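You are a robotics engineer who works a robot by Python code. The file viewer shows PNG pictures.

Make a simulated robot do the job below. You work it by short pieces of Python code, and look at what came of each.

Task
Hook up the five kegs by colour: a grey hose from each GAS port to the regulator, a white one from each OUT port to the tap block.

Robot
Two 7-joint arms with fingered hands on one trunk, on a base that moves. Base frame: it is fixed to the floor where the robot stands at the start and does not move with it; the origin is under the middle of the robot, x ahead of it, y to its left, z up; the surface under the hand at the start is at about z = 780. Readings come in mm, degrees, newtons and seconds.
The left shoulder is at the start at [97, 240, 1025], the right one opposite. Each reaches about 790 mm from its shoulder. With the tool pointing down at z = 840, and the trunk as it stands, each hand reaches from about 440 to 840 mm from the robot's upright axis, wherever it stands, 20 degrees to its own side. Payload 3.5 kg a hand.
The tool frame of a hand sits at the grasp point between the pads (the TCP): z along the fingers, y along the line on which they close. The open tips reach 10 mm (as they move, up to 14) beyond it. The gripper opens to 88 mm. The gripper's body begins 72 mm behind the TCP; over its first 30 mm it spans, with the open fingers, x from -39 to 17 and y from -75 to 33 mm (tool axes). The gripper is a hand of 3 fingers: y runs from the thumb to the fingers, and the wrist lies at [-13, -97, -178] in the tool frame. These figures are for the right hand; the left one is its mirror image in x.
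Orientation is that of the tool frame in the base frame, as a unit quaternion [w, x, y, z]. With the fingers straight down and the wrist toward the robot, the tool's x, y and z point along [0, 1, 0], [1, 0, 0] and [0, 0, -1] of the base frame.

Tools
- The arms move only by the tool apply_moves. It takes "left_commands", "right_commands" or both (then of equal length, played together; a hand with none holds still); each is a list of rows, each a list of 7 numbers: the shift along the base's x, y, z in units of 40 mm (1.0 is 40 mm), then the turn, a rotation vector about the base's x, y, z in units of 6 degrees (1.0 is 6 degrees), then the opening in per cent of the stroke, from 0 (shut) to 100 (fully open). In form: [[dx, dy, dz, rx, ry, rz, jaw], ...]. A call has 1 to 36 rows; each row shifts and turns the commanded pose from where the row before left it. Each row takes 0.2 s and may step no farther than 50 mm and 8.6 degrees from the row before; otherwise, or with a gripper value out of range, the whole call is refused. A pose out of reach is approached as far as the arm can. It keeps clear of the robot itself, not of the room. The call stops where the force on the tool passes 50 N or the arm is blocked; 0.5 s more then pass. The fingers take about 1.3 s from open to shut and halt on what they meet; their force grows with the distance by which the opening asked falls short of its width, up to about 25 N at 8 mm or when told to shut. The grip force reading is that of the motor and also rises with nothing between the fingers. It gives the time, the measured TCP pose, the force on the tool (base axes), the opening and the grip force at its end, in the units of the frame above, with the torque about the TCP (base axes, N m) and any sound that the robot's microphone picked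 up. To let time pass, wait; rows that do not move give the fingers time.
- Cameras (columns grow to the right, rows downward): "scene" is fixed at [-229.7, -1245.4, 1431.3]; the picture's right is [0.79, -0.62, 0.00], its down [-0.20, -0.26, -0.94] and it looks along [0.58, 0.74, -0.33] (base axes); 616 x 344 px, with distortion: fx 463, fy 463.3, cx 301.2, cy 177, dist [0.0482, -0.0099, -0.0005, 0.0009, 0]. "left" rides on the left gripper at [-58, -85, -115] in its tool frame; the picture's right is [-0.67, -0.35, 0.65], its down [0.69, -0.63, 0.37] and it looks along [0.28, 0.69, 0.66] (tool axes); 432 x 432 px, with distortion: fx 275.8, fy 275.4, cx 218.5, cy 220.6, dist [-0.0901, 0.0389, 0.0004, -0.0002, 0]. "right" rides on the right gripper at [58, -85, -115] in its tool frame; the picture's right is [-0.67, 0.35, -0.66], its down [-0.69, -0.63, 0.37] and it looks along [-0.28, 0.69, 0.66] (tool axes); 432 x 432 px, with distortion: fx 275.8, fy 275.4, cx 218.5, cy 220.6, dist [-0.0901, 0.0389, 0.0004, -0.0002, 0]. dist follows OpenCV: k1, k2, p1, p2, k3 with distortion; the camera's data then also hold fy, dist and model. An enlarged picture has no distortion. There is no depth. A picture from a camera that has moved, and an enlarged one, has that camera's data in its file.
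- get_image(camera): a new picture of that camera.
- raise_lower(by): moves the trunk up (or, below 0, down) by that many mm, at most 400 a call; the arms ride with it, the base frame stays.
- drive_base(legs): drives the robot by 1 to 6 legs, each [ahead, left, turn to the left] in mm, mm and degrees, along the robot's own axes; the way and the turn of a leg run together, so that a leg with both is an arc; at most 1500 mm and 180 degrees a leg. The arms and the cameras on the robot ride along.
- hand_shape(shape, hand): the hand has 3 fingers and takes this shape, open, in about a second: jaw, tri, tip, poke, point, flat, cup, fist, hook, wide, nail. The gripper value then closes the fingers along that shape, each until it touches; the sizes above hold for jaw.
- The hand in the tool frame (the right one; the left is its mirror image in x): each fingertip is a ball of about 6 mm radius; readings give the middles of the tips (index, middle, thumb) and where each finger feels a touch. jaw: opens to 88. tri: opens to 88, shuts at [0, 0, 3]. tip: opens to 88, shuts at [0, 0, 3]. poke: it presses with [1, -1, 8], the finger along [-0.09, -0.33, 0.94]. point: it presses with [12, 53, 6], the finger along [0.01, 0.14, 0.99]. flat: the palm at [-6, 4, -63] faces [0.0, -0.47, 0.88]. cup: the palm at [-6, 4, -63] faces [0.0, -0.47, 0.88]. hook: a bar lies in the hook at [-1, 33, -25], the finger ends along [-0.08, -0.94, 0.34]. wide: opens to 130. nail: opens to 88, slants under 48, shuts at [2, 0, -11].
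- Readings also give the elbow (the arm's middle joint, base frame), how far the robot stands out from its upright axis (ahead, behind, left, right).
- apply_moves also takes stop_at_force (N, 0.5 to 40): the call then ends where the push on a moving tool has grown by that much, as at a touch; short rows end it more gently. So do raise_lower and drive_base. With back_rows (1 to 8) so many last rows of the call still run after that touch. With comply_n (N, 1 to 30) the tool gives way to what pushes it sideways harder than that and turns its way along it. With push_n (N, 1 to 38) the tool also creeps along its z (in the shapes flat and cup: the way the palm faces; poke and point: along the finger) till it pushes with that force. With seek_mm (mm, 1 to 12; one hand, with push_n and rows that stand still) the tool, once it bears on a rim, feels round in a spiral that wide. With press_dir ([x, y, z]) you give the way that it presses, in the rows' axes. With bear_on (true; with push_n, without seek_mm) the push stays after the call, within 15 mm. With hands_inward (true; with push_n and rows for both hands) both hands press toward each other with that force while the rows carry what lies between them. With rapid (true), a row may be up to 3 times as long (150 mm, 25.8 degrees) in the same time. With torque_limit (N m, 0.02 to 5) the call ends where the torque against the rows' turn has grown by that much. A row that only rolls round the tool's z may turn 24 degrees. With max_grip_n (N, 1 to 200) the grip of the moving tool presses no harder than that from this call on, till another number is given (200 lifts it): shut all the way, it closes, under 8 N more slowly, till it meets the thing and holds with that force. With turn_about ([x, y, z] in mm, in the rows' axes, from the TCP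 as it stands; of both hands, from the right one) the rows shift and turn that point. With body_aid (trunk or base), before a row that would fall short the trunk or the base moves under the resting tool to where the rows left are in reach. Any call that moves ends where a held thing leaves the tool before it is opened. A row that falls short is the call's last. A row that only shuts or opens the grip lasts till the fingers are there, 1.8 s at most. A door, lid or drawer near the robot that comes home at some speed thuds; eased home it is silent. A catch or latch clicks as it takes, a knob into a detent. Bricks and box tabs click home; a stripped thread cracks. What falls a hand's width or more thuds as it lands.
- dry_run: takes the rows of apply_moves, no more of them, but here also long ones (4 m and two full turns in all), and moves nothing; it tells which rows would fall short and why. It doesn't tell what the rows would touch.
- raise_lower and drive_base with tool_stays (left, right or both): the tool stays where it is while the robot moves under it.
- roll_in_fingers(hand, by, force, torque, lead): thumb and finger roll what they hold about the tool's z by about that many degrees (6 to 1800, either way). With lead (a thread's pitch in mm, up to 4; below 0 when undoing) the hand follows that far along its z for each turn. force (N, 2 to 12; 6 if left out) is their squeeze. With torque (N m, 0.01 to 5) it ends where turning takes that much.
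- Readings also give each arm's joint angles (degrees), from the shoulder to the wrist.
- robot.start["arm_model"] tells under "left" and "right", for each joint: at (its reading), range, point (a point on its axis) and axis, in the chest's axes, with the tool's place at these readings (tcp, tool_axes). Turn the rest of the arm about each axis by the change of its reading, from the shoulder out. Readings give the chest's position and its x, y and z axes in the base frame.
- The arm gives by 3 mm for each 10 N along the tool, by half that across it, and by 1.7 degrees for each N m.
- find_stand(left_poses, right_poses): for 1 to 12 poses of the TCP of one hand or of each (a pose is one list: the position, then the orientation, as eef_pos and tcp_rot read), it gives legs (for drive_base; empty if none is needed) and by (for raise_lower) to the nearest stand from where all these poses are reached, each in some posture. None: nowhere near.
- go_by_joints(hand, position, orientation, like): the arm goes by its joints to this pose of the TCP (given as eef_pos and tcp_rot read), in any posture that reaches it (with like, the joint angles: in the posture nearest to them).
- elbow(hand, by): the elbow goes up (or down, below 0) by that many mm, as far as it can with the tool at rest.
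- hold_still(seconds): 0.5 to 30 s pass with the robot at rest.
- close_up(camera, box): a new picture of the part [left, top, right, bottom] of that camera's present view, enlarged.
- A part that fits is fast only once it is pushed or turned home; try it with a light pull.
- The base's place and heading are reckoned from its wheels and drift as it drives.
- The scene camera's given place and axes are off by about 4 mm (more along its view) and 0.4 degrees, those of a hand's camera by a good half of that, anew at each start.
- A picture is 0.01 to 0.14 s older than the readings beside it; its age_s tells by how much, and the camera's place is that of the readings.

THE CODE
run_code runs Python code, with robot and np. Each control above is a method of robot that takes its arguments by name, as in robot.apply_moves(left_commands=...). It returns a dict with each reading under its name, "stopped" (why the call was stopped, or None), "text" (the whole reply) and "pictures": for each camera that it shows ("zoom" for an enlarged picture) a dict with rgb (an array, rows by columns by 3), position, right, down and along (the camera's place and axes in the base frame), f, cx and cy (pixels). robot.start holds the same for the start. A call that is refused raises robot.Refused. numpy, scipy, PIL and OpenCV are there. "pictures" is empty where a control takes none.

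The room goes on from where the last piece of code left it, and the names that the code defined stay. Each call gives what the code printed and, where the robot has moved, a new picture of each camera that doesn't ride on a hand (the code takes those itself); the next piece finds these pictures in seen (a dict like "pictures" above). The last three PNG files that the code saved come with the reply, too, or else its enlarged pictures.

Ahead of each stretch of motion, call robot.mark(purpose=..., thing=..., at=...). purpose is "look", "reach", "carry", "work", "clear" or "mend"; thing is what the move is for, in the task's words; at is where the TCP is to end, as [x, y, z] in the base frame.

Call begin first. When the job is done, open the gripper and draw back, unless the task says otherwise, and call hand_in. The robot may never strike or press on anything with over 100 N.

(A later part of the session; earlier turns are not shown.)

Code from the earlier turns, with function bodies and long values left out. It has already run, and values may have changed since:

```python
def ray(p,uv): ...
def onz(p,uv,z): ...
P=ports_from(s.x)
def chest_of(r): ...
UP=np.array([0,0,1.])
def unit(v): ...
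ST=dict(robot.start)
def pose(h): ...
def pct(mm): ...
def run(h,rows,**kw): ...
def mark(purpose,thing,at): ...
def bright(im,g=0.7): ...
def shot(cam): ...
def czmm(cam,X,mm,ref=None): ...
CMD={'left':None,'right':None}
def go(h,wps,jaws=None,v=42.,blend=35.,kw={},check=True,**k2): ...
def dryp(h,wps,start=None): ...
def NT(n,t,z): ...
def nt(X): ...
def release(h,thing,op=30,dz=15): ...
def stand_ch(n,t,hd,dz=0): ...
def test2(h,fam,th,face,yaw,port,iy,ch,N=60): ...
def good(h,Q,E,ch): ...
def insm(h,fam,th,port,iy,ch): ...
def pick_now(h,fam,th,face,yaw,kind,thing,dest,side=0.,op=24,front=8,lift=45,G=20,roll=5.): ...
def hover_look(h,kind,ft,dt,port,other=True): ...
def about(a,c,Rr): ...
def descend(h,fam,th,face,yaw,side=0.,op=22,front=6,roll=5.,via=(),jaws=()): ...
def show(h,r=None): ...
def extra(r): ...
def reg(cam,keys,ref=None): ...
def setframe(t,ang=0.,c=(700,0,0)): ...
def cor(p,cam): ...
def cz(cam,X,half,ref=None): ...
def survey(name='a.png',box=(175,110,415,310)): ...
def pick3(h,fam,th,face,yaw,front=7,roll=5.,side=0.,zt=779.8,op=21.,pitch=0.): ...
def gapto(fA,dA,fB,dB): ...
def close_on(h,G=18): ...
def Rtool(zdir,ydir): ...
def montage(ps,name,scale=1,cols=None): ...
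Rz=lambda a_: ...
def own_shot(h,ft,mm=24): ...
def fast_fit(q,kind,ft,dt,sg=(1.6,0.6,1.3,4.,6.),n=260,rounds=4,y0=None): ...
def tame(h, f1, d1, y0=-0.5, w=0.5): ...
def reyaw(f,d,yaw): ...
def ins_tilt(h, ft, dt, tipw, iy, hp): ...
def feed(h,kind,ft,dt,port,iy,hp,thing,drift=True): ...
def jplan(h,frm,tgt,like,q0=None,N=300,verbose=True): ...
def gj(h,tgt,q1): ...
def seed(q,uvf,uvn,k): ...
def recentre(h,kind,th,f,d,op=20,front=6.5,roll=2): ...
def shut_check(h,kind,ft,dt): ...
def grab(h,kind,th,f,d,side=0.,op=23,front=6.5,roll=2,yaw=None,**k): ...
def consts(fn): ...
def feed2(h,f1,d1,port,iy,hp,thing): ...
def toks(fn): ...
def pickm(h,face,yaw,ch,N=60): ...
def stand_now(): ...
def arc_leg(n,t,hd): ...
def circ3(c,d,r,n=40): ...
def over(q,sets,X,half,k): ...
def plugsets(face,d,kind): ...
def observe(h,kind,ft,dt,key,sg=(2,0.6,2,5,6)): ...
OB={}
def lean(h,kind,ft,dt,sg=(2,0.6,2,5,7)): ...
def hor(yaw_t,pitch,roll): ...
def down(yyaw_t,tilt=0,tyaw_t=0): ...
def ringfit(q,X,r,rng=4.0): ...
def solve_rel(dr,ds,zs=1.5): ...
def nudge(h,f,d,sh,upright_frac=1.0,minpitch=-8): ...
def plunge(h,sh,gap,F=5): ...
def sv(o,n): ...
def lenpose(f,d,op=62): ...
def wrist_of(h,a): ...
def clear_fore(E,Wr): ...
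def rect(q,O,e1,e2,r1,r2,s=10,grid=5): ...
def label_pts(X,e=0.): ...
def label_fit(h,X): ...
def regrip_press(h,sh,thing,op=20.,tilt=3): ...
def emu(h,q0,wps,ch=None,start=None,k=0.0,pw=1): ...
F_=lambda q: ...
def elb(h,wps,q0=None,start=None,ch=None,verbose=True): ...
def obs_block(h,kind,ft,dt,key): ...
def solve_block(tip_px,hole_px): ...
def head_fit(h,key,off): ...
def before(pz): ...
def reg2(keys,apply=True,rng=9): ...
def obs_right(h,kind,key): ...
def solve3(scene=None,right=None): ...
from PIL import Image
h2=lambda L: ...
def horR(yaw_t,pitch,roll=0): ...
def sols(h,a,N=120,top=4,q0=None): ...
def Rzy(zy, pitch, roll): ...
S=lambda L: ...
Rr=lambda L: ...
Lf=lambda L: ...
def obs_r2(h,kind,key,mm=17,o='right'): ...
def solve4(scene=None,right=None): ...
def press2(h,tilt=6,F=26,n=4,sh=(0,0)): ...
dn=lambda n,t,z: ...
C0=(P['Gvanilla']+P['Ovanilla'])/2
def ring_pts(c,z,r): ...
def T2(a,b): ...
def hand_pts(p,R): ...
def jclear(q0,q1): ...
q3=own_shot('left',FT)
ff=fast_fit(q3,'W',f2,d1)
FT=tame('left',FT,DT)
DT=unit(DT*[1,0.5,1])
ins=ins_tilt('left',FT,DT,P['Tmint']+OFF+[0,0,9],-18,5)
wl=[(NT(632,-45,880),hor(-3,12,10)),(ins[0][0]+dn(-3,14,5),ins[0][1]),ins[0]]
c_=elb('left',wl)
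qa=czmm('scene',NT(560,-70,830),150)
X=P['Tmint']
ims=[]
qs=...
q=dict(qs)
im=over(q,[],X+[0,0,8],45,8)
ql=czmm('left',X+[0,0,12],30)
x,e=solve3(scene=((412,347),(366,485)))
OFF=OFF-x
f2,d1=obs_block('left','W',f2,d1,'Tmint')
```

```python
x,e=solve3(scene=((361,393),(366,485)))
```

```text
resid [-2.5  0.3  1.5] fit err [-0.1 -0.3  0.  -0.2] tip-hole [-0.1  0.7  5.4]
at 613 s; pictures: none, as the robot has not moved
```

```python
z0=pose('left')[0][2]
rows=[[-0.1/40,-0.6/40,-3/40,0,0,0,0],[0,0,-2.4/40,0,0,0,0]]+[[-0.35/40,0.1/40,-1.8/40,0,0,0,0]]*4
r=run('left',rows,stop_at_force=3.5); CMD['left']=None
print('depth',z0-pose('left')[0][2]-e[2])
f2,d1=obs_block('left','W',f2,d1,'Tmint')
```

```text
t 614.1 stopped in row 6 (left hand): the force on the tool changed by as much as was asked; the commanded pose now lies on the row's line, as far along as the tool got l p [590.5, -302.6, 854.4] F [0.4, 0.1, 1.6] w 11.1 gf 14.2 q [80, 22, -70, 78, -17, -45, 20] ez 914
   | left_touch: [[-3.9, 7.9, 3.4], [9.2, 7.3, 3.2], [1.1, -7.9, 2.1]]
   | stops so far: 1
depth 2.8207977370513015
inhand [-10.    0.6   0.8] yaw -0.3 pitch -10.1 z0 2.6 y0 0.7 sc 0.171 [0.58]
dir [-0.182, 0.072, -0.981]
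label: lateral 0.4 dz 1.0 sc 27.8 dir [0.82, 0.57, 0.0]
tip-port model [ 0.5 -0.6 -1.8] pitch 1.1
scene: tip px [380. 500.] hole px [365. 484.]
at 614 s; pictures: scene, a.png
```

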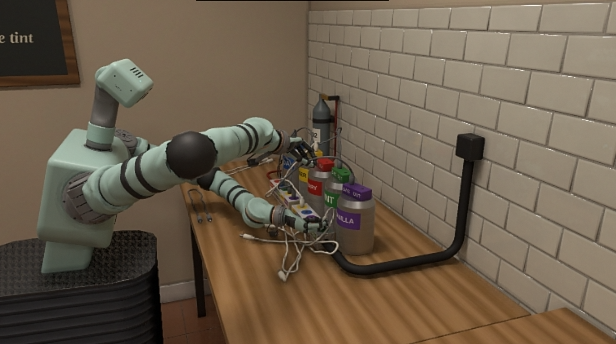

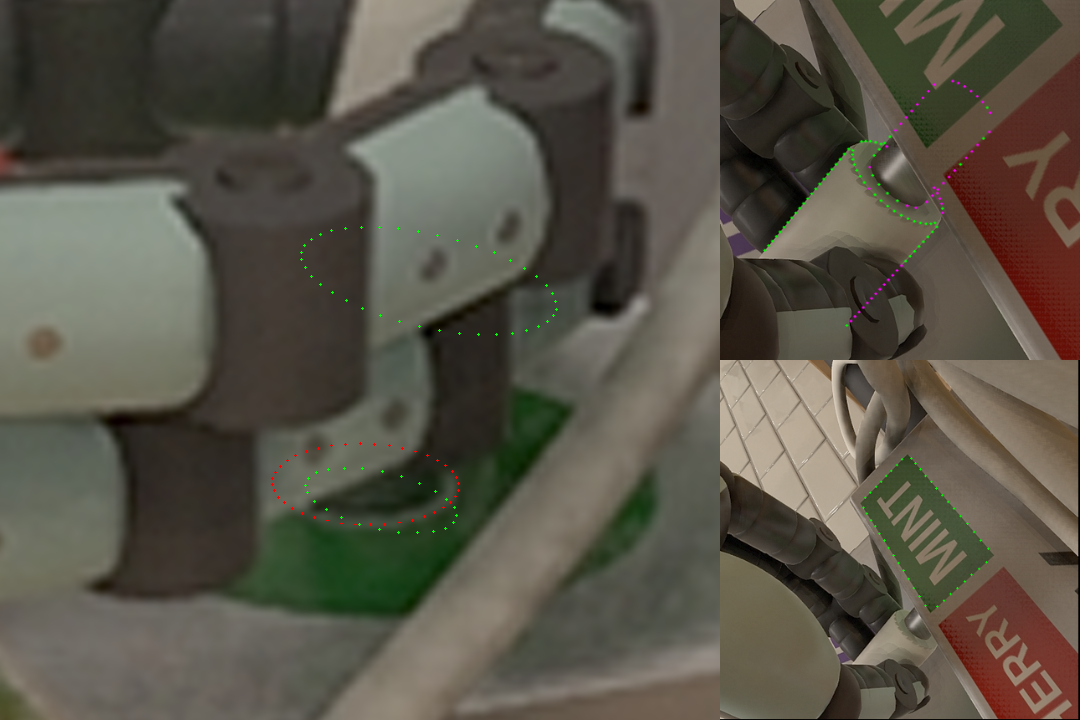

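```python
p,R=pose('left'); z0=p[2]; ax=unit(np.cross(UP,R[:,2])); b=dn(-1.0,0,0)
rows=[[0,0,-0.6/40,0,0,0,0]]+[[b[0]/40,b[1]/40,-0.5/40,*(ax*0.8/6).tolist(),0]]*6+[[0,0,0,0,0,0,0]]
r=run('left',rows,push_n=4.5,press_dir=[0,0,-1]); CMD['left']=None
print('sank',z0-pose('left')[0][2], ST['left_fingertips'])
f2,d1=obs_block('left','W',f2,unit(d1+[0,0,0.2]),'Tmint')
```

```text
t 616.0  l p [587.8, -299.8, 853.1] F [2.4, -1.0, 3.4] w 9.3 gf 14.3 q [81, 23, -70, 80, -9, -46, 17] ez 922
   | left_touch: [[-4.1, 7.2, 2.3], [8.7, 7.2, 2.7], [-0.4, -7.7, 3.4]]
   | stops so far: 1
sank 1.2999999999999545 [[-3.9, 10.0, 3.1], [9.3, 10.0, 2.6], [0.1, -12.6, 2.2]]
inhand [-11.    1.    3.1] yaw 0.2 pitch 2.1 z0 2.7 y0 1.0 sc 0.177 [0.62]
dir [-0.057, 0.02, -0.998]
label: lateral 1.2 dz 0.6 sc 28.4 dir [0.8, 0.6, 0.0]
tip-port model [ 0.8  0.7 -4.7] pitch 5.6
scene: tip px [366. 533.] hole px [365. 484.]
at 616 s; pictures: scene, a.png
```

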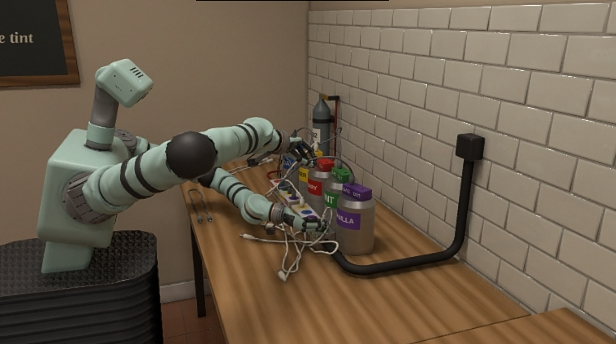

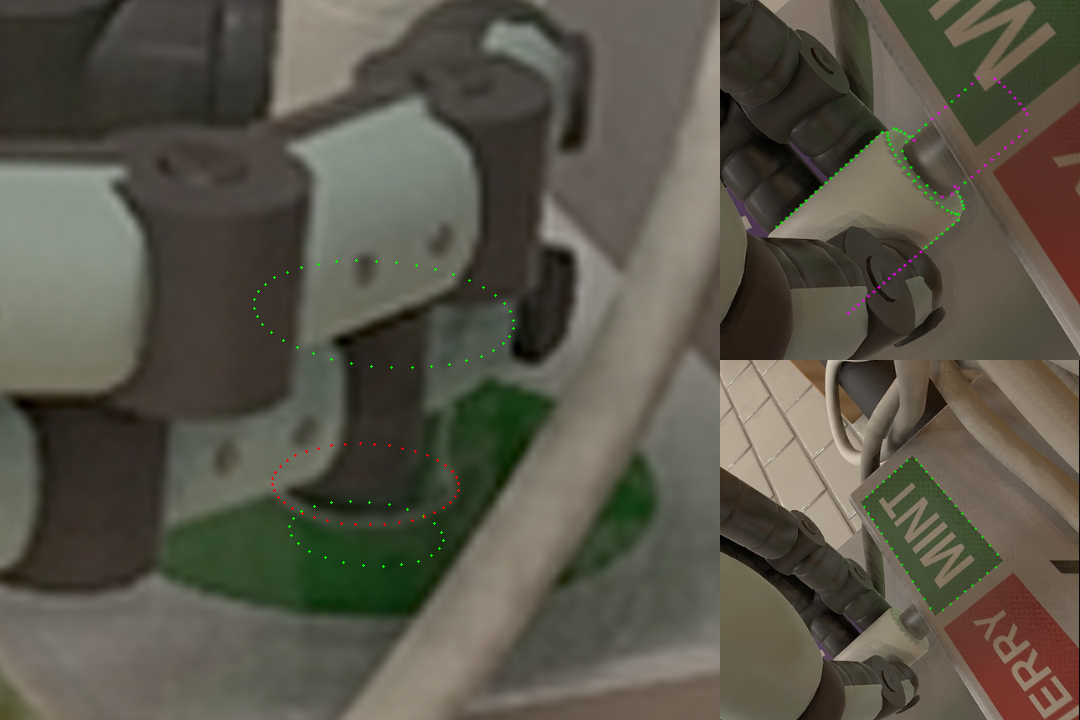

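```python
z0=pose('left')[0][2]
sn=press2('left',tilt=2,F=15,n=3,sh=(0.5,-0.2)); print('snap',sn,'sank',z0-pose('left')[0][2],ST['left_fingertips'])
def gapview(key,h='left',others=()):
    X=P[key]; qs=czmm('scene',X+[0,0,22],22); ss=[]
    for hgt,col in ((0,(255,0,0)),(7,(0,255,0))): ss.append((circ3(X+[0,0,hgt+35.5],UP,4.3),col))
    im=over(qs,ss,X+[0,0,26],70,4); ims=[np.asarray(im).astype(np.uint8),bright(czmm(h,X+[0,0,15],30)['rgb'])]
    for o in others: ims.append(bright(czmm(o,X+[0,0,15],30)['rgb']))
    montage(ims,'a.png',1.2)
gapview('Tmint')
```

```text
t 617.4  l p [585.6, -300.5, 846.5] F [1.3, -0.2, 13.9] w 7.4 gf 25.5 q [81, 23, -70, 79, -8, -45, 17] ez 918
   | left_touch: [[-5.4, 6.4, 2.8], [10.2, 7.4, 2.7], [2.1, -8.4, 1.3]]
   | stops so far: 1
snap False sank 6.600000000000023 [[-4.9, 9.8, 3.0], [9.6, 9.7, 2.2], [1.8, -11.7, 2.4]]
at 617 s; pictures: scene, a.png
```

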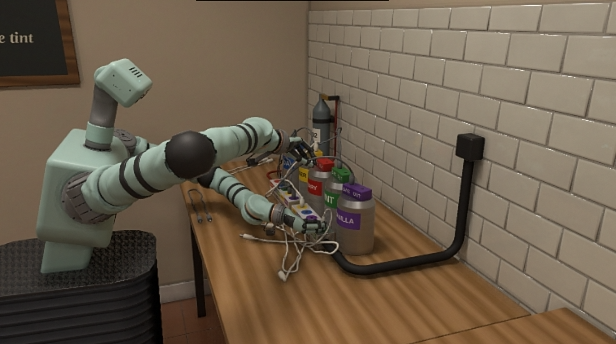

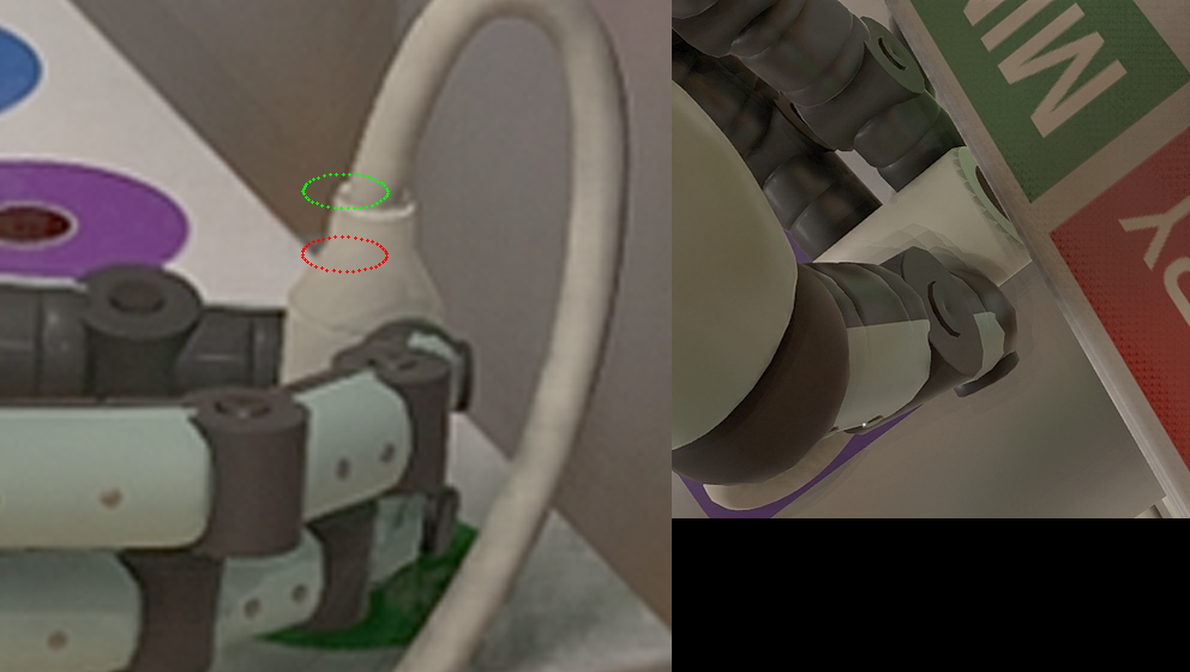

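```python
def up_grip(h,thing,rise,fwd=0.,unload=4.):
    p,R=pose(h); zt=p[2]+rise; b=unit(np.r_[R[:2,2],0])*fwd
    mark('work',thing,p+[0,0,rise])
    run(h,[[0,0,unload/2/40,0,0,0,pct(19)],[0,0,unload/2/40,0,0,0,pct(21)]]+[[b[0]/3/40,b[1]/3/40,rise/3/40,0,0,0,pct(21)]]*3); CMD[h]=None
    print('rose',(pose(h)[0]-p).round(1))
def cone_press(h,F=28,sh=(0,0)):
    run(h,[[0,0,0,0,0,0,0]],max_grip_n=25); CMD[h]=None
    rows=[[0,0,0,0,0,0,0]]+[[sh[0]/3/40,sh[1]/3/40,-1.5/40,0,0,0,0]]*3+[[0,0,0,0,0,0,0]]*3
    r=run(h,rows,push_n=F,press_dir=[0,0,-1],max_grip_n=25); CMD[h]=None; return 'snap' in r['text']
up_grip('left','white hose for mint: higher grip to press the plug home',15,fwd=1.0)
gapview('Tmint')
```

```text
t 618.7  l p [587.8, -300.2, 860.2] F [0.1, 0.2, -0.1] w 20.9 gf 0.1 q [83, 24, -70, 82, -4, -47, 15] ez 928
   | stops so far: 1
rose [ 2.2  0.3 13.7]
at 619 s; pictures: scene, a.png
```

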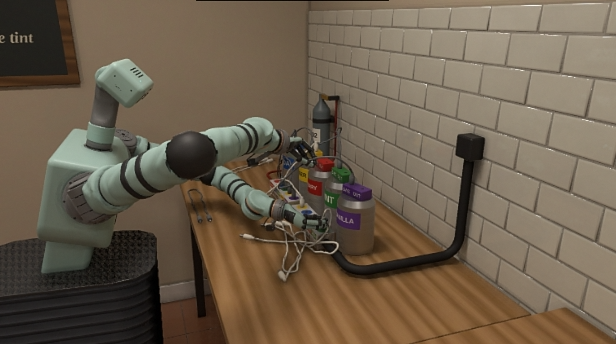

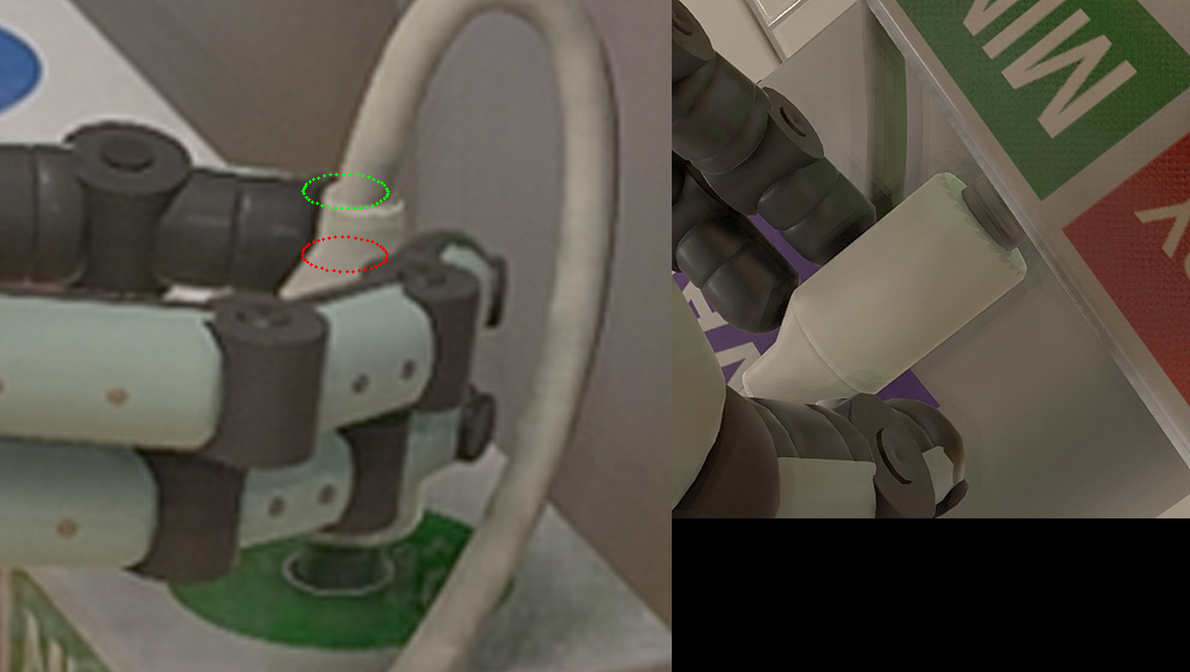

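```python
def centre_open(h,kind,f0=-24.5):
    p,R=pose(h); dt_=R.T@(-UP); ft_=np.array([0,-0.5,2.5])+dt_*(-f0)
    q3=own_shot(h,ft_); ff=fast_fit(q3,kind,ft_,dt_,sg=(2,1.5,2,3,3)); Image.fromarray(ff[2]).save('b.png')
    f,d=ff[0],ff[1]; ax0=f-d*f[0]/d[0]; print('axis at x=0',ax0.round(1),'face x %.1f'%f[0]); return ax0,f
ax0,f_=centre_open('left','W')
```

```text
inhand [-26.9   1.4   8.9] yaw 0.0 pitch 13.5 z0 2.4 y0 1.4 sc 0.160 [0.43]
axis at x=0 [0.  1.4 2.4] face x -26.9
at 619 s; pictures: b.png
```

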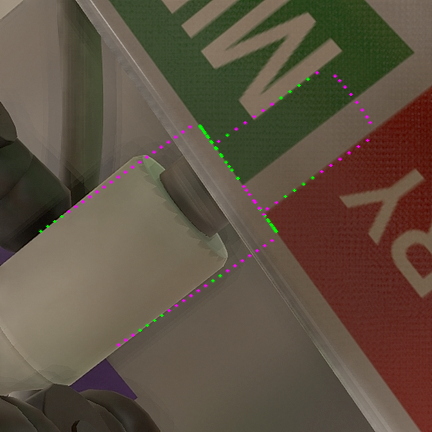

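```python
b=dn(-1.8,0,0.8)
mark('work','white hose for mint: press the plug home in the tap block',pose('left')[0]+[0,0,-8])
run('left',[[b[0]/40,b[1]/40,b[2]/40,0,0,0,pct(21)]]); CMD['left']=None
sn=cone_press('left',F=28); print('snap',sn,ST['left_fingertips'])
gapview('Tmint')
```

```text
t 619.3  l p [586.7, -299.4, 861.5] F [0.0, 0.8, -0.7] w 21.0 gf 0.0 q [83, 24, -70, 82, -3, -47, 15] ez 928
   | stops so far: 1
t 620.4  l p [586.6, -299.5, 861.5] F [-0.4, 1.8, 0.8] w 11.5 gf 12.0 q [83, 24, -70, 82, -3, -47, 15] ez 928
   | left_touch: [[-6.0, 7.0, 2.6], [7.2, 3.5, 3.1], [-0.6, -7.5, 2.3]]
   | stops so far: 1
t 622.1  l p [584.7, -300.8, 848.7] F [-1.2, -0.4, 22.7] w 5.5 gf 24.7 q [80, 23, -69, 79, -8, -45, 16] ez 918
   | left_touch: [[-4.3, 7.0, 3.6], [8.7, 7.0, 4.3], [6.0, -7.5, 2.2]]
   | heard: snap
   | stops so far: 1
snap True [[-5.0, 9.7, 3.5], [10.7, 9.0, 3.9], [5.7, -9.3, 2.1]]
at 622 s; pictures: scene, a.png
```

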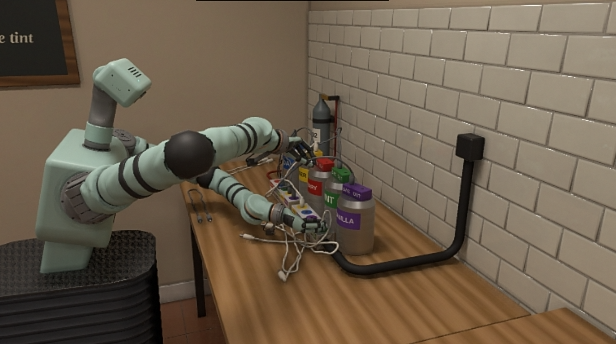

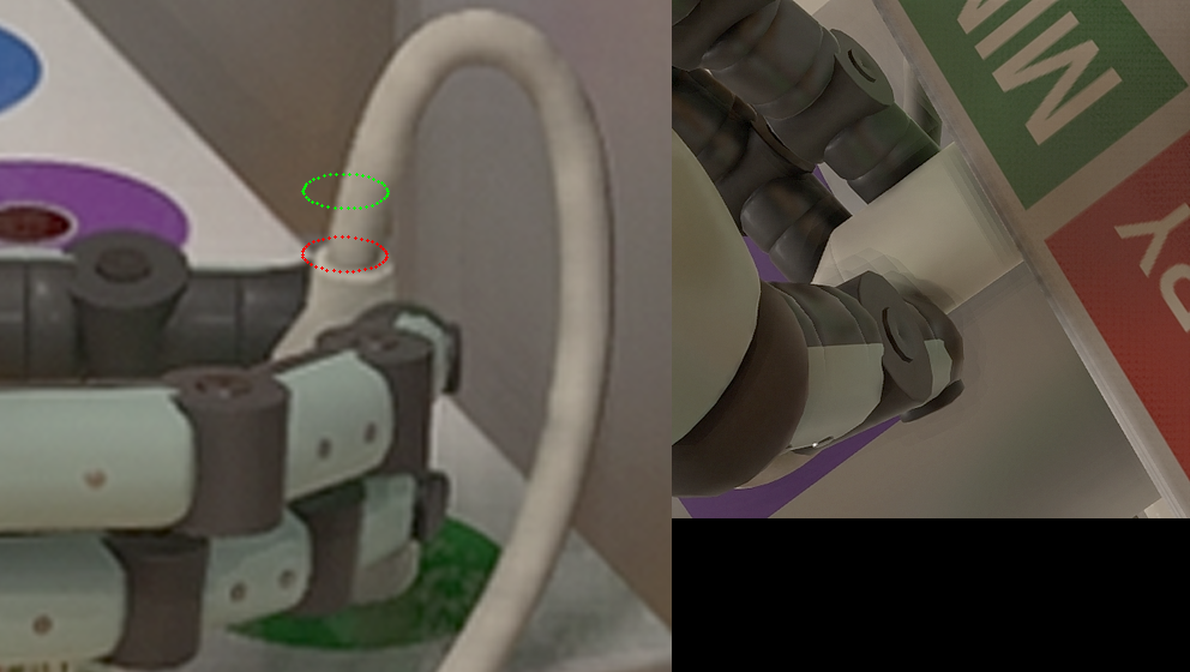

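```python
def let_go(h,thing,at,op=26):
    mark('clear',thing,at)
    run(h,[[0,0,3/40,0,0,0,pct(14)],[0,0,4/40,0,0,0,pct(22)],[0,0,5/40,0,0,0,pct(op)],[0,0,2/40,0,0,0,pct(op)]]); CMD[h]=None
let_go('left','white hose for mint: plug seated in the tap block',NT(470,60,850))
p,R=pose('left')
wl=[(p-R[:,2]*42+[0,0,10],hor(0,14,0)),(NT(540,-40,868),hor(-3,35,0)),(NT(465,45,860),hor(-8,70,0))]
print([nt(wrist_of('left',w)).round() for w in wl])
if elb('left',wl)>70 and dryp('left',wl): r=go('left',wl,jaws=[pct(26),pct(24),pct(22)],v=32)
qw=czmm('scene',NT(520,-110,790),130); ql=shot('left')
Image.fromarray(bright(qw['rgb'])).resize((1540,865),Image.LANCZOS).save('a.png')
Image.fromarray(bright(ql['rgb'],0.6)).resize((864,864),Image.LANCZOS).save('b.png')
```

```text
t 624.0  l p [586.6, -299.7, 853.1] F [0.2, -0.1, 0.2] w 25.9 gf 0.1 q [82, 24, -70, 81, -4, -46, 15] ez 922
   | stops so far: 1
[array([440.,  -0., 925.]), array([407.,  64., 981.]), array([ 430.,  148., 1032.])]
  end [ 81.  56. -56. 119.  97. -67.  -3.] elbow [360. 424. 994.] min clear 125 min ez 924 err 0.0 margin 25
  end [ 86.  59. -62. 119.  96. -61.  -4.] elbow [ 361.  426. 1018.] min clear 125 min ez 926 err 0.0 margin 25
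  end [ 88.  60. -65. 119.  96. -59.  -4.] elbow [ 362.  427. 1026.] min clear 125 min ez 926 err 0.0 margin 25
  end [ 90.  60. -67. 119.  96. -57.  -5.] elbow [ 362.  427. 1036.] min clear 125 min ez 926 err 0.0 margin 25
v 42 9 every row is in reach
left fingertips at the last pose, as now bent (base frame): [[443.0, -123.0, 856.0], [455.0, -128.0, 860.0], [465.0, -89.0, 857.0]]
t 627.0  l p [455.8, -105.8, 858.9] F [-1.1, -0.8, -0.2] w 22.2 gf 0.1 q [89, 60, -67, 119, 96, -57, -4] ez 1034
   | stops so far: 1
   err [ 0.7 -0.1 -1.1] ang 0.32 rows 13
at 627 s; pictures: scene, a.png, b.png
```

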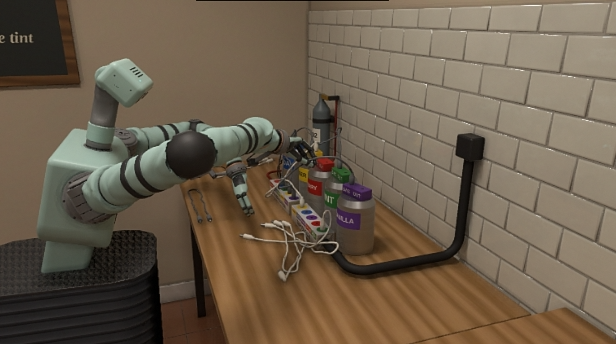

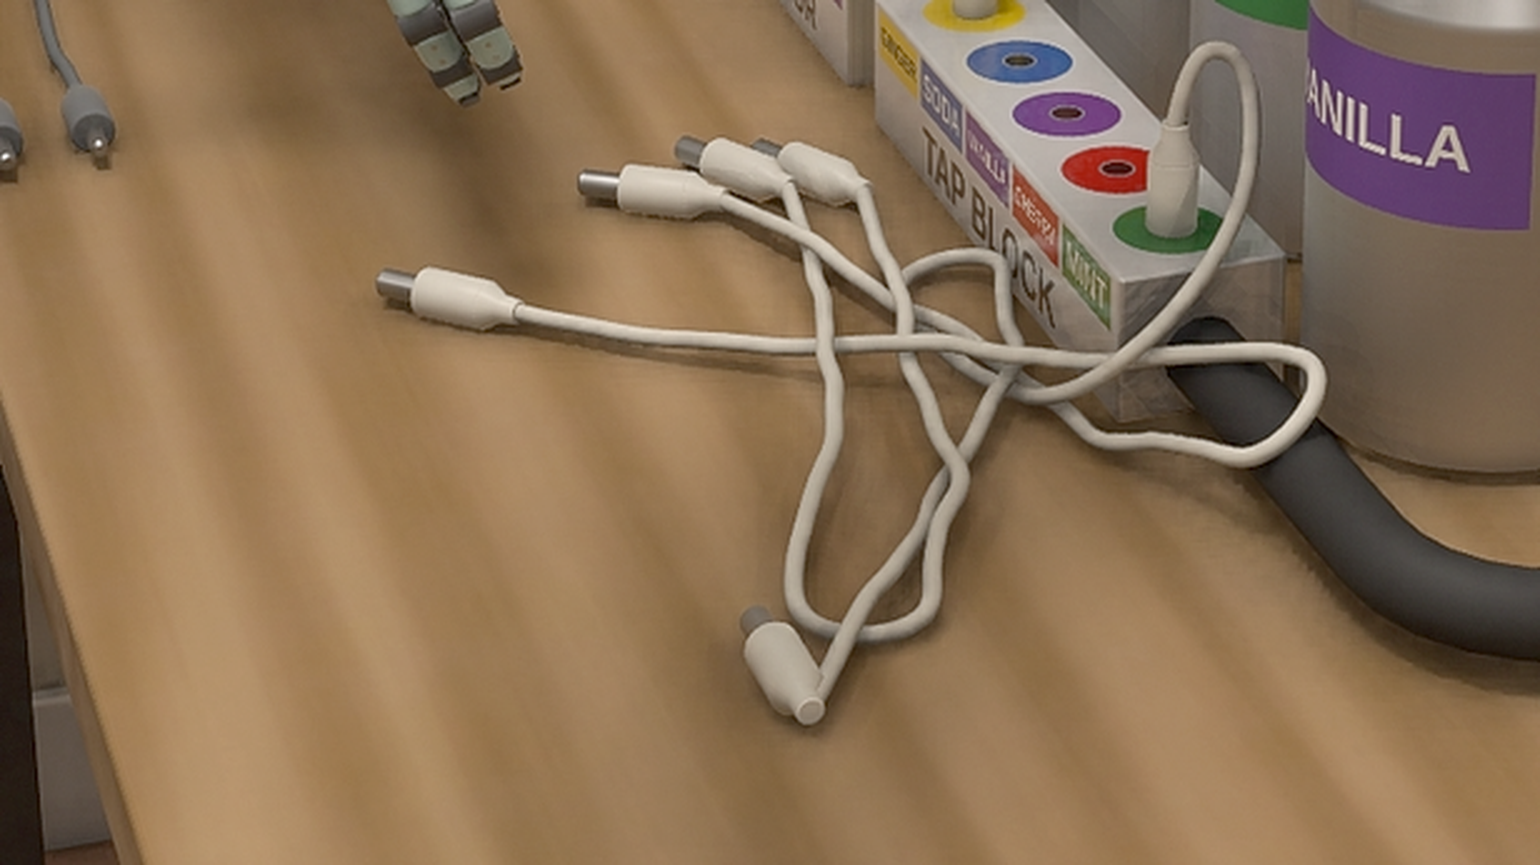

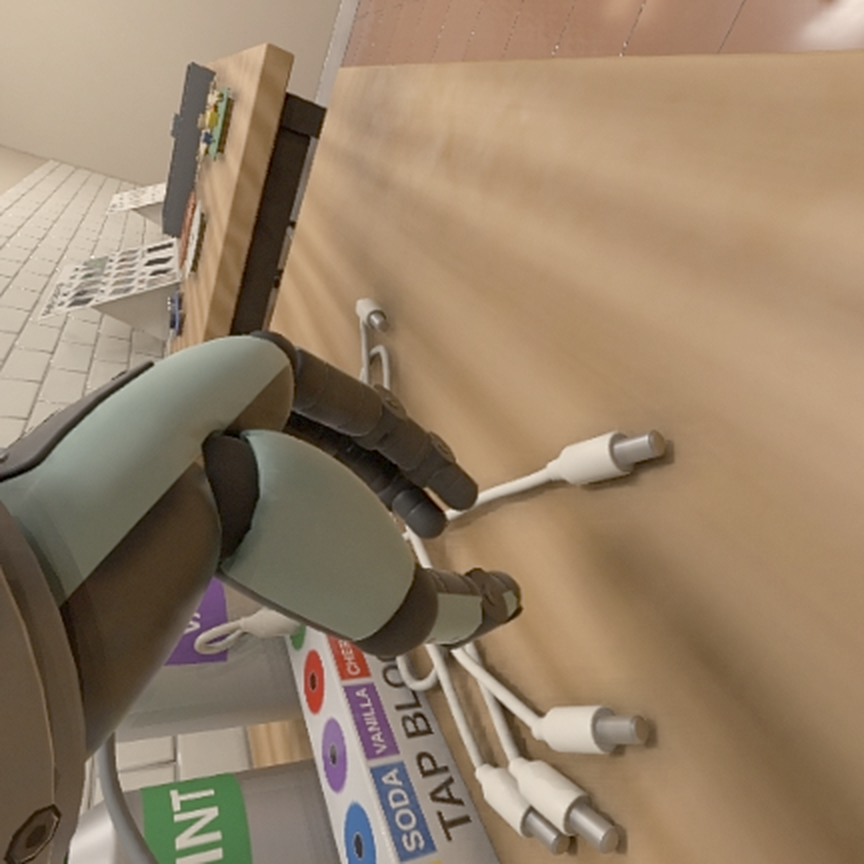

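```python
qk=czmm('scene',NT(737,-146,960),60)
Image.fromarray(bright(qk['rgb'])).resize((1232,692),Image.LANCZOS).save('a.png')
print(toks(head_fit)[:1500])
```

```text
C b cam e1 e2 pts q rc u P 'G' key 1 None BINARY_SLICE + BINARY_SUBSCR off + P 'O' key 1 None BINARY_SLICE + BINARY_SUBSCR off + O, G unit + NULL O, G - CALL e1 np cross + NULL|self UP e1 CALL e2 G, O + 2 / C P key BINARY_SUBSCR off + X czmm + NULL h C e2 18 * - BUILD_LIST (0, 0, -10) LIST_EXTEND + 62 CALL q np array + NULL|self q 'position' BINARY_SUBSCR CALL cam np asarray + NULL|self q 'rgb' BINARY_SUBSCR CALL astype + NULL|self np float32 CALL g (2, 1) (1, 0) (0, 1) (0, 2) (2, 0) ('vanilla', 'mint', 'cherry', 'ginger', 'soda') BUILD_CONST_KEY_MAP key 1 None BINARY_SLICE BINARY_SUBSCR col cv2 GaussianBlur + NULL|self g Ellipsis col 0 BINARY_SUBSCR BUILD_TUPLE BINARY_SUBSCR g Ellipsis col 1 BINARY_SUBSCR BUILD_TUPLE BINARY_SUBSCR - g max + NULL|self -1 CALL 25 + / (0, 0) 0.7 CALL b unit + NULL np r_ np cross + NULL|self UP X cam - CALL None 2 BINARY_SLICE 0 BUILD_TUPLE BINARY_SUBSCR CALL u 2.0 rc C cam e1 e2 rc u BUILD_TUPLE <code object pts at 0x55f27f799580, file "code217", line 8> MAKE_FUNCTION closure pts b pts q u BUILD_TUPLE <code object score at 0x7f443bfb4f30, file "code217", line 15> MAKE_FUNCTION closure score np arange + NULL|self -6 6 0.2 CALL D, D GET_ITER x SWAP BUILD_LIST SWAP GET_ITER to L2 x, score x 0 slice + NULL 0 12 CALL CALL LIST_APPEND to L1 END_FOR sl x D GET_ITER x SWAP BUILD_LIST SWAP GET_ITER to L4 x, score x 0 slice + NULL 12 24 CALL CALL LIST_APPEND to L3 END_FOR sr x D np argmax + NULL|self sl CALL BINARY_SUBSCR D np argmax + NULL|self sr CALL
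at 627 s; pictures: a.png
```

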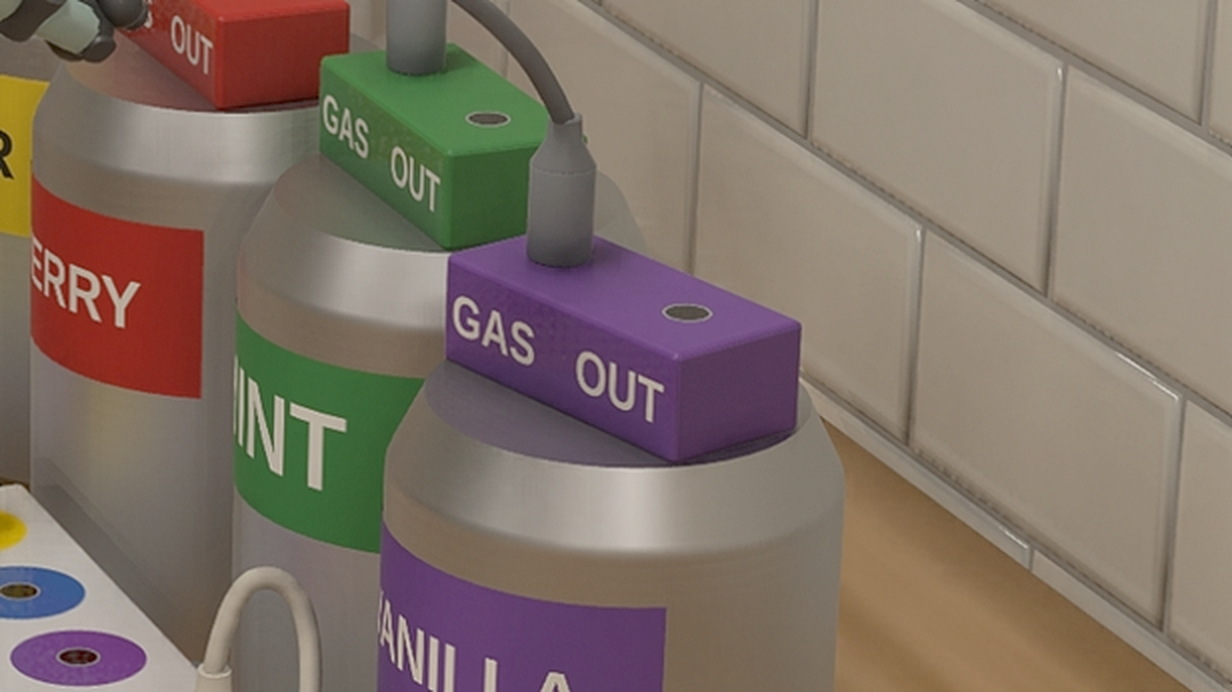

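```python
c1,c2,c3=[onz(qk,(u/2,v/2),974.6) for u,v in [(447,256),(677,356),(803,322)]]
print(nt(c1),nt(c2),nt(c3),'len',np.linalg.norm(c1-c2),'wid',np.linalg.norm(c2-c3),'centre',nt((c1+c3)/2))
v=ray(qk,(676/2,461/2)); o_=np.array(qk['position']); v=v[1] if isinstance(v,tuple) else v
s=np.linalg.norm((c2-o_)[:2])/np.linalg.norm(v[:2]); print('bottom z',(o_+s*v)[2])
KC=(c1+c3)/2; KC0=C0.copy(); print(nt(KC0))
ch=chest_of(ST); q0r=np.array(ST['right_joint angles'])
for pt in (10,30,50,70):
    print('pitch',pt)
    for c_,yw in ((KC,14.7),(KC0,-26)):
        sols('right',(c_+[0,0,-12],horR(yw,pt,0)),N=100,top=3,q0=q0r); print()
```

```text
[ 705.4 -115.3  974.6] [ 727.7 -193.8  974.6] [ 765.2 -183.6  974.6] len 81.67317541012986 wid 38.902716270727375 centre [ 735.3 -149.5  974.6]
bottom z 948.7330276650383
[ 743.3 -180.6  974.6]
pitch 10
    [ 96.  57. -82.  63.  -2.  34.  -7.] m 61 elbow [ 320. -368. 1048.] dq 152.0
    [ 81.  50. -47.  62. -53.  40.  20.] m 60 elbow [ 317. -362.  981.] dq 179.0
    [  71.   31.   -6.   62. -105.   64.   26.] m 54 elbow [ 322. -305.  911.] dq 185.0

    [ 70.  39. -30.  82.  28. -44. -34.] m 62 elbow [ 311. -332.  915.] dq 167.0
    [ 96.  56. -79.  83.  14. -37.  19.] m 61 elbow [ 321. -366. 1046.] dq 177.0
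    [ 125.   50. -128.   83.   -1.  -39.   72.] m 19 elbow [ 329. -309. 1155.] dq 231.0

pitch 30
    [108.  52. -94.  52. -23.  48.  24.] m 50 elbow [ 336. -335. 1088.] dq 183.0
    [ 89.  45. -43.  51. -81.  62.  41.] m 49 elbow [ 339. -331. 1009.] dq 200.0
    [ 83.  36. -19.  51. 113. -75. -98.] m 49 elbow [ 345. -306.  975.] dq 252.0

    [ 84.  47. -43.  75.  59. -53. -28.] m 69 elbow [ 329. -344.  988.] dq 198.0
    [111.  56. -94.  76.  59. -28.  -3.] m 53 elbow [ 324. -348. 1107.] dq 197.0
    [ 74.  14.   9.  75.  41. -77. -57.] m 37 elbow [ 335. -220.  895.] dq 179.0

pitch 50
   none

    [107.  51. -79.  58. 107. -47. -37.] m 56 elbow [ 340. -326. 1091.] dq 246.0
    [ 89.  37. -29.  58.  79. -74. -35.] m 56 elbow [ 352. -300. 1000.] dq 218.0
    [ 102.   49.  -66.   58. -109.   53.  117.] m 55 elbow [ 342. -327. 1068.] dq 276.0

pitch 70
   none

   none
at 627 s; pictures: none, as the robot has not moved
```

```python
Rv=horR(-15,54,22)
wr=[(NT(603,-138,960),horR(-15,52,25)),(NT(630,-150,868),Rv)]
back=[(wr[-1][0]-Rv[:,2]*55+dn(0,-8,0),Rv),(NT(560,-250,1000),horR(-15,55,25))]
if dryp('right',wr+back):
    mark('carry','grey vanilla hose: lay it back in front of the tap block',wr[-1][0])
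    r=go('right',wr,v=24,kw=dict(max_grip_n=8,stop_at_force=5) if False else dict(max_grip_n=8))
qw=czmm('scene',NT(640,-80,870),140); qb=shot('right')
Image.fromarray(bright(qw['rgb'])).resize((1232,692),Image.LANCZOS).save('a.png')
Image.fromarray(bright(qb['rgb'],0.6)).resize((864,864),Image.LANCZOS).save('b.png')
```

```text
v 42 9 right hand would fall short: row 9 (row 9: joint 3, 7 at its end (1 is at the shoulder); short by 9.0 mm and 0.0 degrees; another posture of the arm reaches the last pose; with body_aid the robot looks for a place from which the rows are in reach)
right fingertips at the last pose, as now bent (base frame): [[451.0, -414.0, 995.0], [459.0, -423.0, 1003.0], [451.0, -421.0, 998.0]]
at 627 s; pictures: scene, a.png, b.png
```

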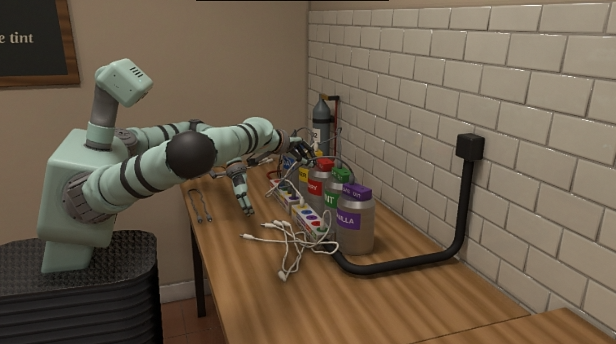

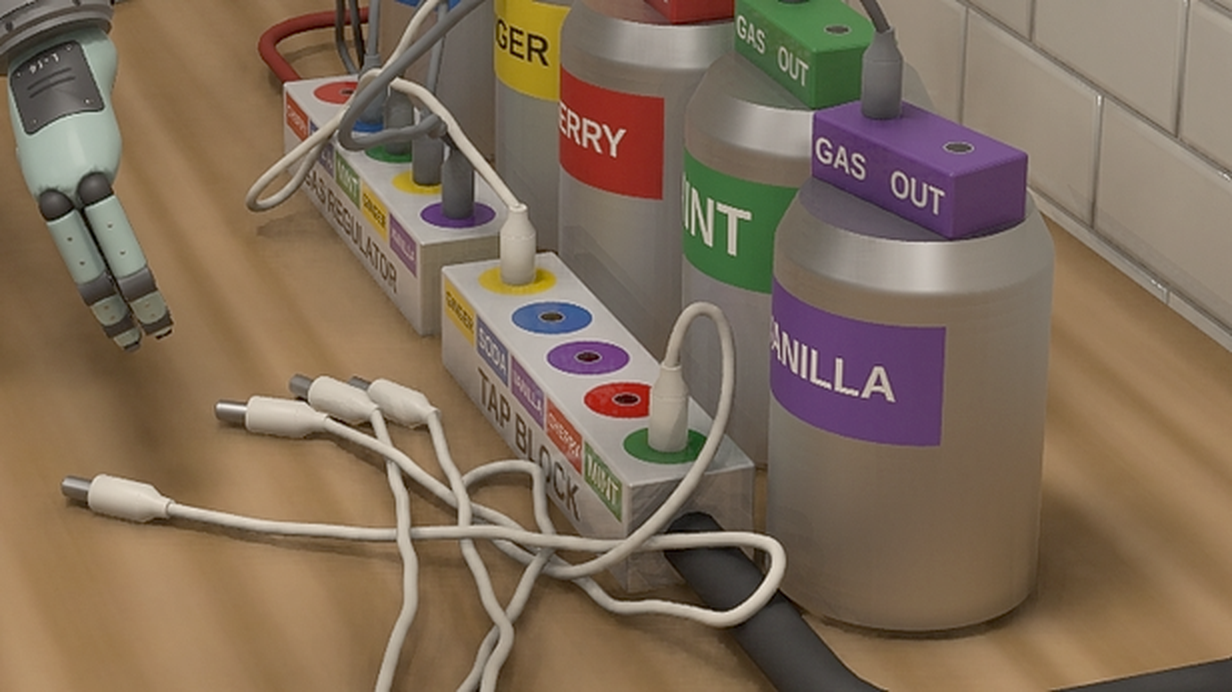

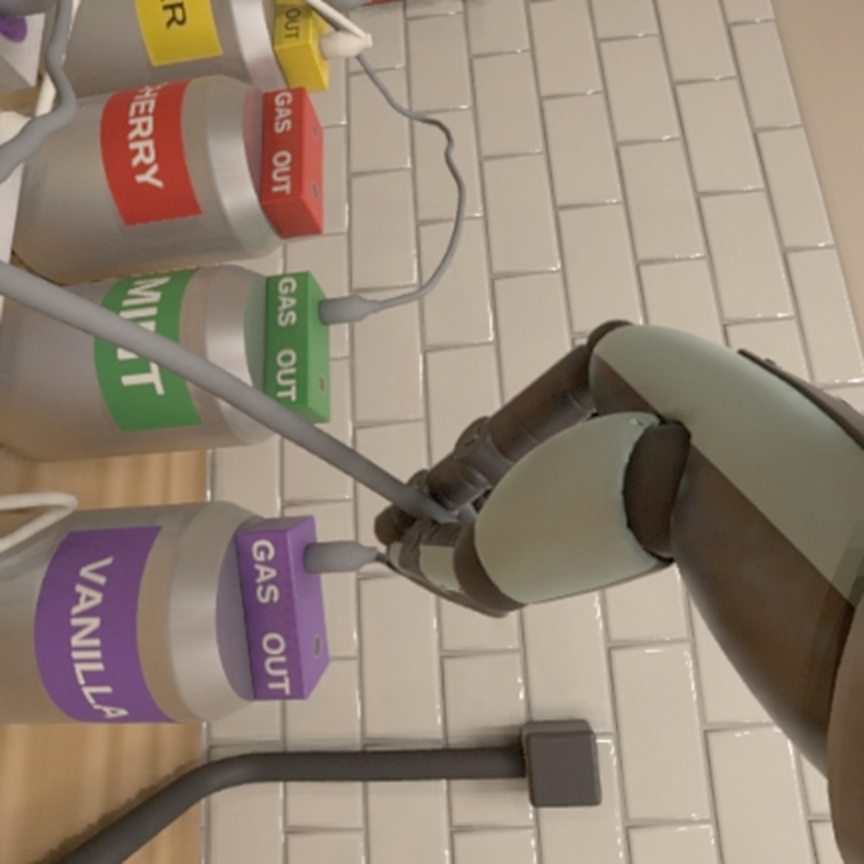

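```python
back=[(wr[-1][0]-Rv[:,2]*50+dn(0,-8,0),Rv),(NT(545,-190,975),horR(-12,52,32))]
dryp('right',wr+back)
o=emu('right',q0r,wr+back,k=3,pw=3); qb_=o[-1,:7]; print(qb_.round())
Rk=horR(14.7,22,0); GK=(KC+[0,0,-12.5]-Rk[:,2]*6,Rk); PK=(GK[0]-Rk[:,2]*105+[0,0,15],Rk)
sols('right',PK,N=150,top=4,q0=qb_)
for like in ([100,62,-85,85,-5,30,0],):
    qk1=jplan('right',None,PK,like,q0=qb_)
print('left wrist',nt(wrist_of('left',pose('left'))).round())
```

```text
v 42 8 every row is in reach
right fingertips at the last pose, as now bent (base frame): [[457.0, -353.0, 970.0], [463.0, -362.0, 978.0], [456.0, -359.0, 973.0]]
[ 119.   89.  -98.  124. -146.   36. -154.]
    [ 65.  37.   4.  89. 105. -89. -77.] m 55 elbow [ 298. -341.  900.] dq 251.0
    [  66.   50.  -11.   89. -106.   71.   58.] m 55 elbow [ 280. -391.  938.] dq 212.0
    [ 88.  75. -59.  91. -54.  37.  51.] m 53 elbow [ 251. -439. 1063.] dq 205.0
    [ 121.   77. -107.   91.    0.   29.   13.] m 40 elbow [ 245. -419. 1151.] dq 167.0
q1 [116.  78. -99.  91.  -9.  29.  20.]
  tcp [ 545. -190.  975.] wrist [ 388. -248. 1090.] elbow [ 195. -453. 1146.] cam [ 395. -200. 1008.]
  tcp [ 539. -180.  961.] wrist [ 402. -253. 1091.] elbow [ 200. -450. 1146.] cam [ 402. -178. 1032.]
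  tcp [ 537. -167.  958.] wrist [ 415. -258. 1092.] elbow [ 205. -448. 1145.] cam [ 425. -168. 1064.]
  tcp [ 541. -155.  964.] wrist [ 428. -264. 1092.] elbow [ 211. -445. 1145.] cam [ 458. -174. 1093.]
  tcp [ 551. -147.  976.] wrist [ 440. -270. 1093.] elbow [ 216. -443. 1144.] cam [ 497. -196. 1112.]
  tcp [ 566. -146.  989.] wrist [ 452. -276. 1094.] elbow [ 221. -440. 1143.] cam [ 532. -229. 1114.]
  tcp [ 584. -150.  999.] wrist [ 464. -283. 1094.] elbow [ 226. -437. 1142.] cam [ 557. -264. 1100.]
  tcp [ 601. -158. 1007.] wrist [ 475. -289. 1095.] elbow [ 231. -434. 1141.] cam [ 568. -293. 1073.]
  tcp [ 616. -166. 1011.] wrist [ 486. -296. 1096.] elbow [ 236. -431. 1140.] cam [ 564. -308. 1043.]
  tcp [ 627. -172. 1014.] wrist [ 496. -303. 1096.] elbow [ 241. -428. 1139.] cam [ 550. -306. 1018.]
  tcp [ 636. -176. 1019.] wrist [ 506. -310. 1097.] elbow [ 245. -425. 1138.] cam [ 533. -290. 1008.]
left wrist [ 430.  149. 1030.]
at 627 s; pictures: scene
```

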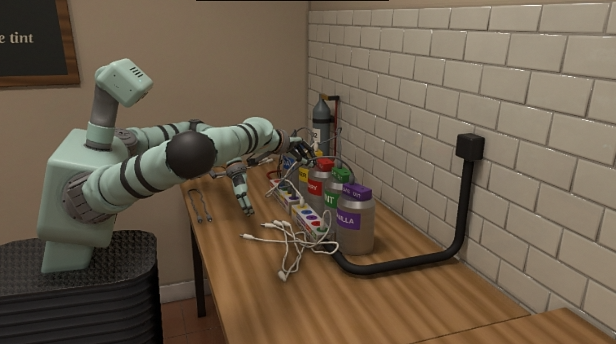

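```python
mark('carry','grey vanilla hose: lay it back in front of the tap block',wr[-1][0])
r=go('right',wr,v=24,kw=dict(max_grip_n=8))
mark('clear','grey vanilla hose: let go',back[-1][0])
r=run('right',[[0,0,0,0,0,0,pct(36)]]); CMD['right']=None
r=go('right',back,jaws=[pct(40),pct(87)],v=28)
qw=czmm('scene',NT(640,-80,870),140); qb=shot('right')
Image.fromarray(bright(qw['rgb'])).resize((1232,692),Image.LANCZOS).save('a.png')
Image.fromarray(bright(qb['rgb'],0.6)).resize((864,864),Image.LANCZOS).save('b.png')
```

```text
t 629.5  r p [551.1, -343.8, 866.5] F [1.2, 0.0, 1.1] w 0.0 gf 7.9 q [106, 67, -97, 102, -152, 28, -153] ez 1097
   | stops so far: 1
   err [ 1.8 -0.7 -1.5] ang 0.39 rows 10
t 630.6  r p [550.8, -344.1, 866.3] F [0.7, -0.1, 0.4] w 35.5 gf 0.0 q [106, 67, -97, 102, -152, 28, -153] ez 1095
   | stops so far: 1
t 633.4  r p [455.8, -354.9, 976.2] F [-0.5, -0.8, 0.7] w 81.8 gf 0.0 q [119, 90, -98, 125, -144, 36, -155] ez 1144
   | stops so far: 1
   err [-0.1 -1.   1.2] ang 0.32 rows 8
at 633 s; pictures: scene, a.png, b.png
```

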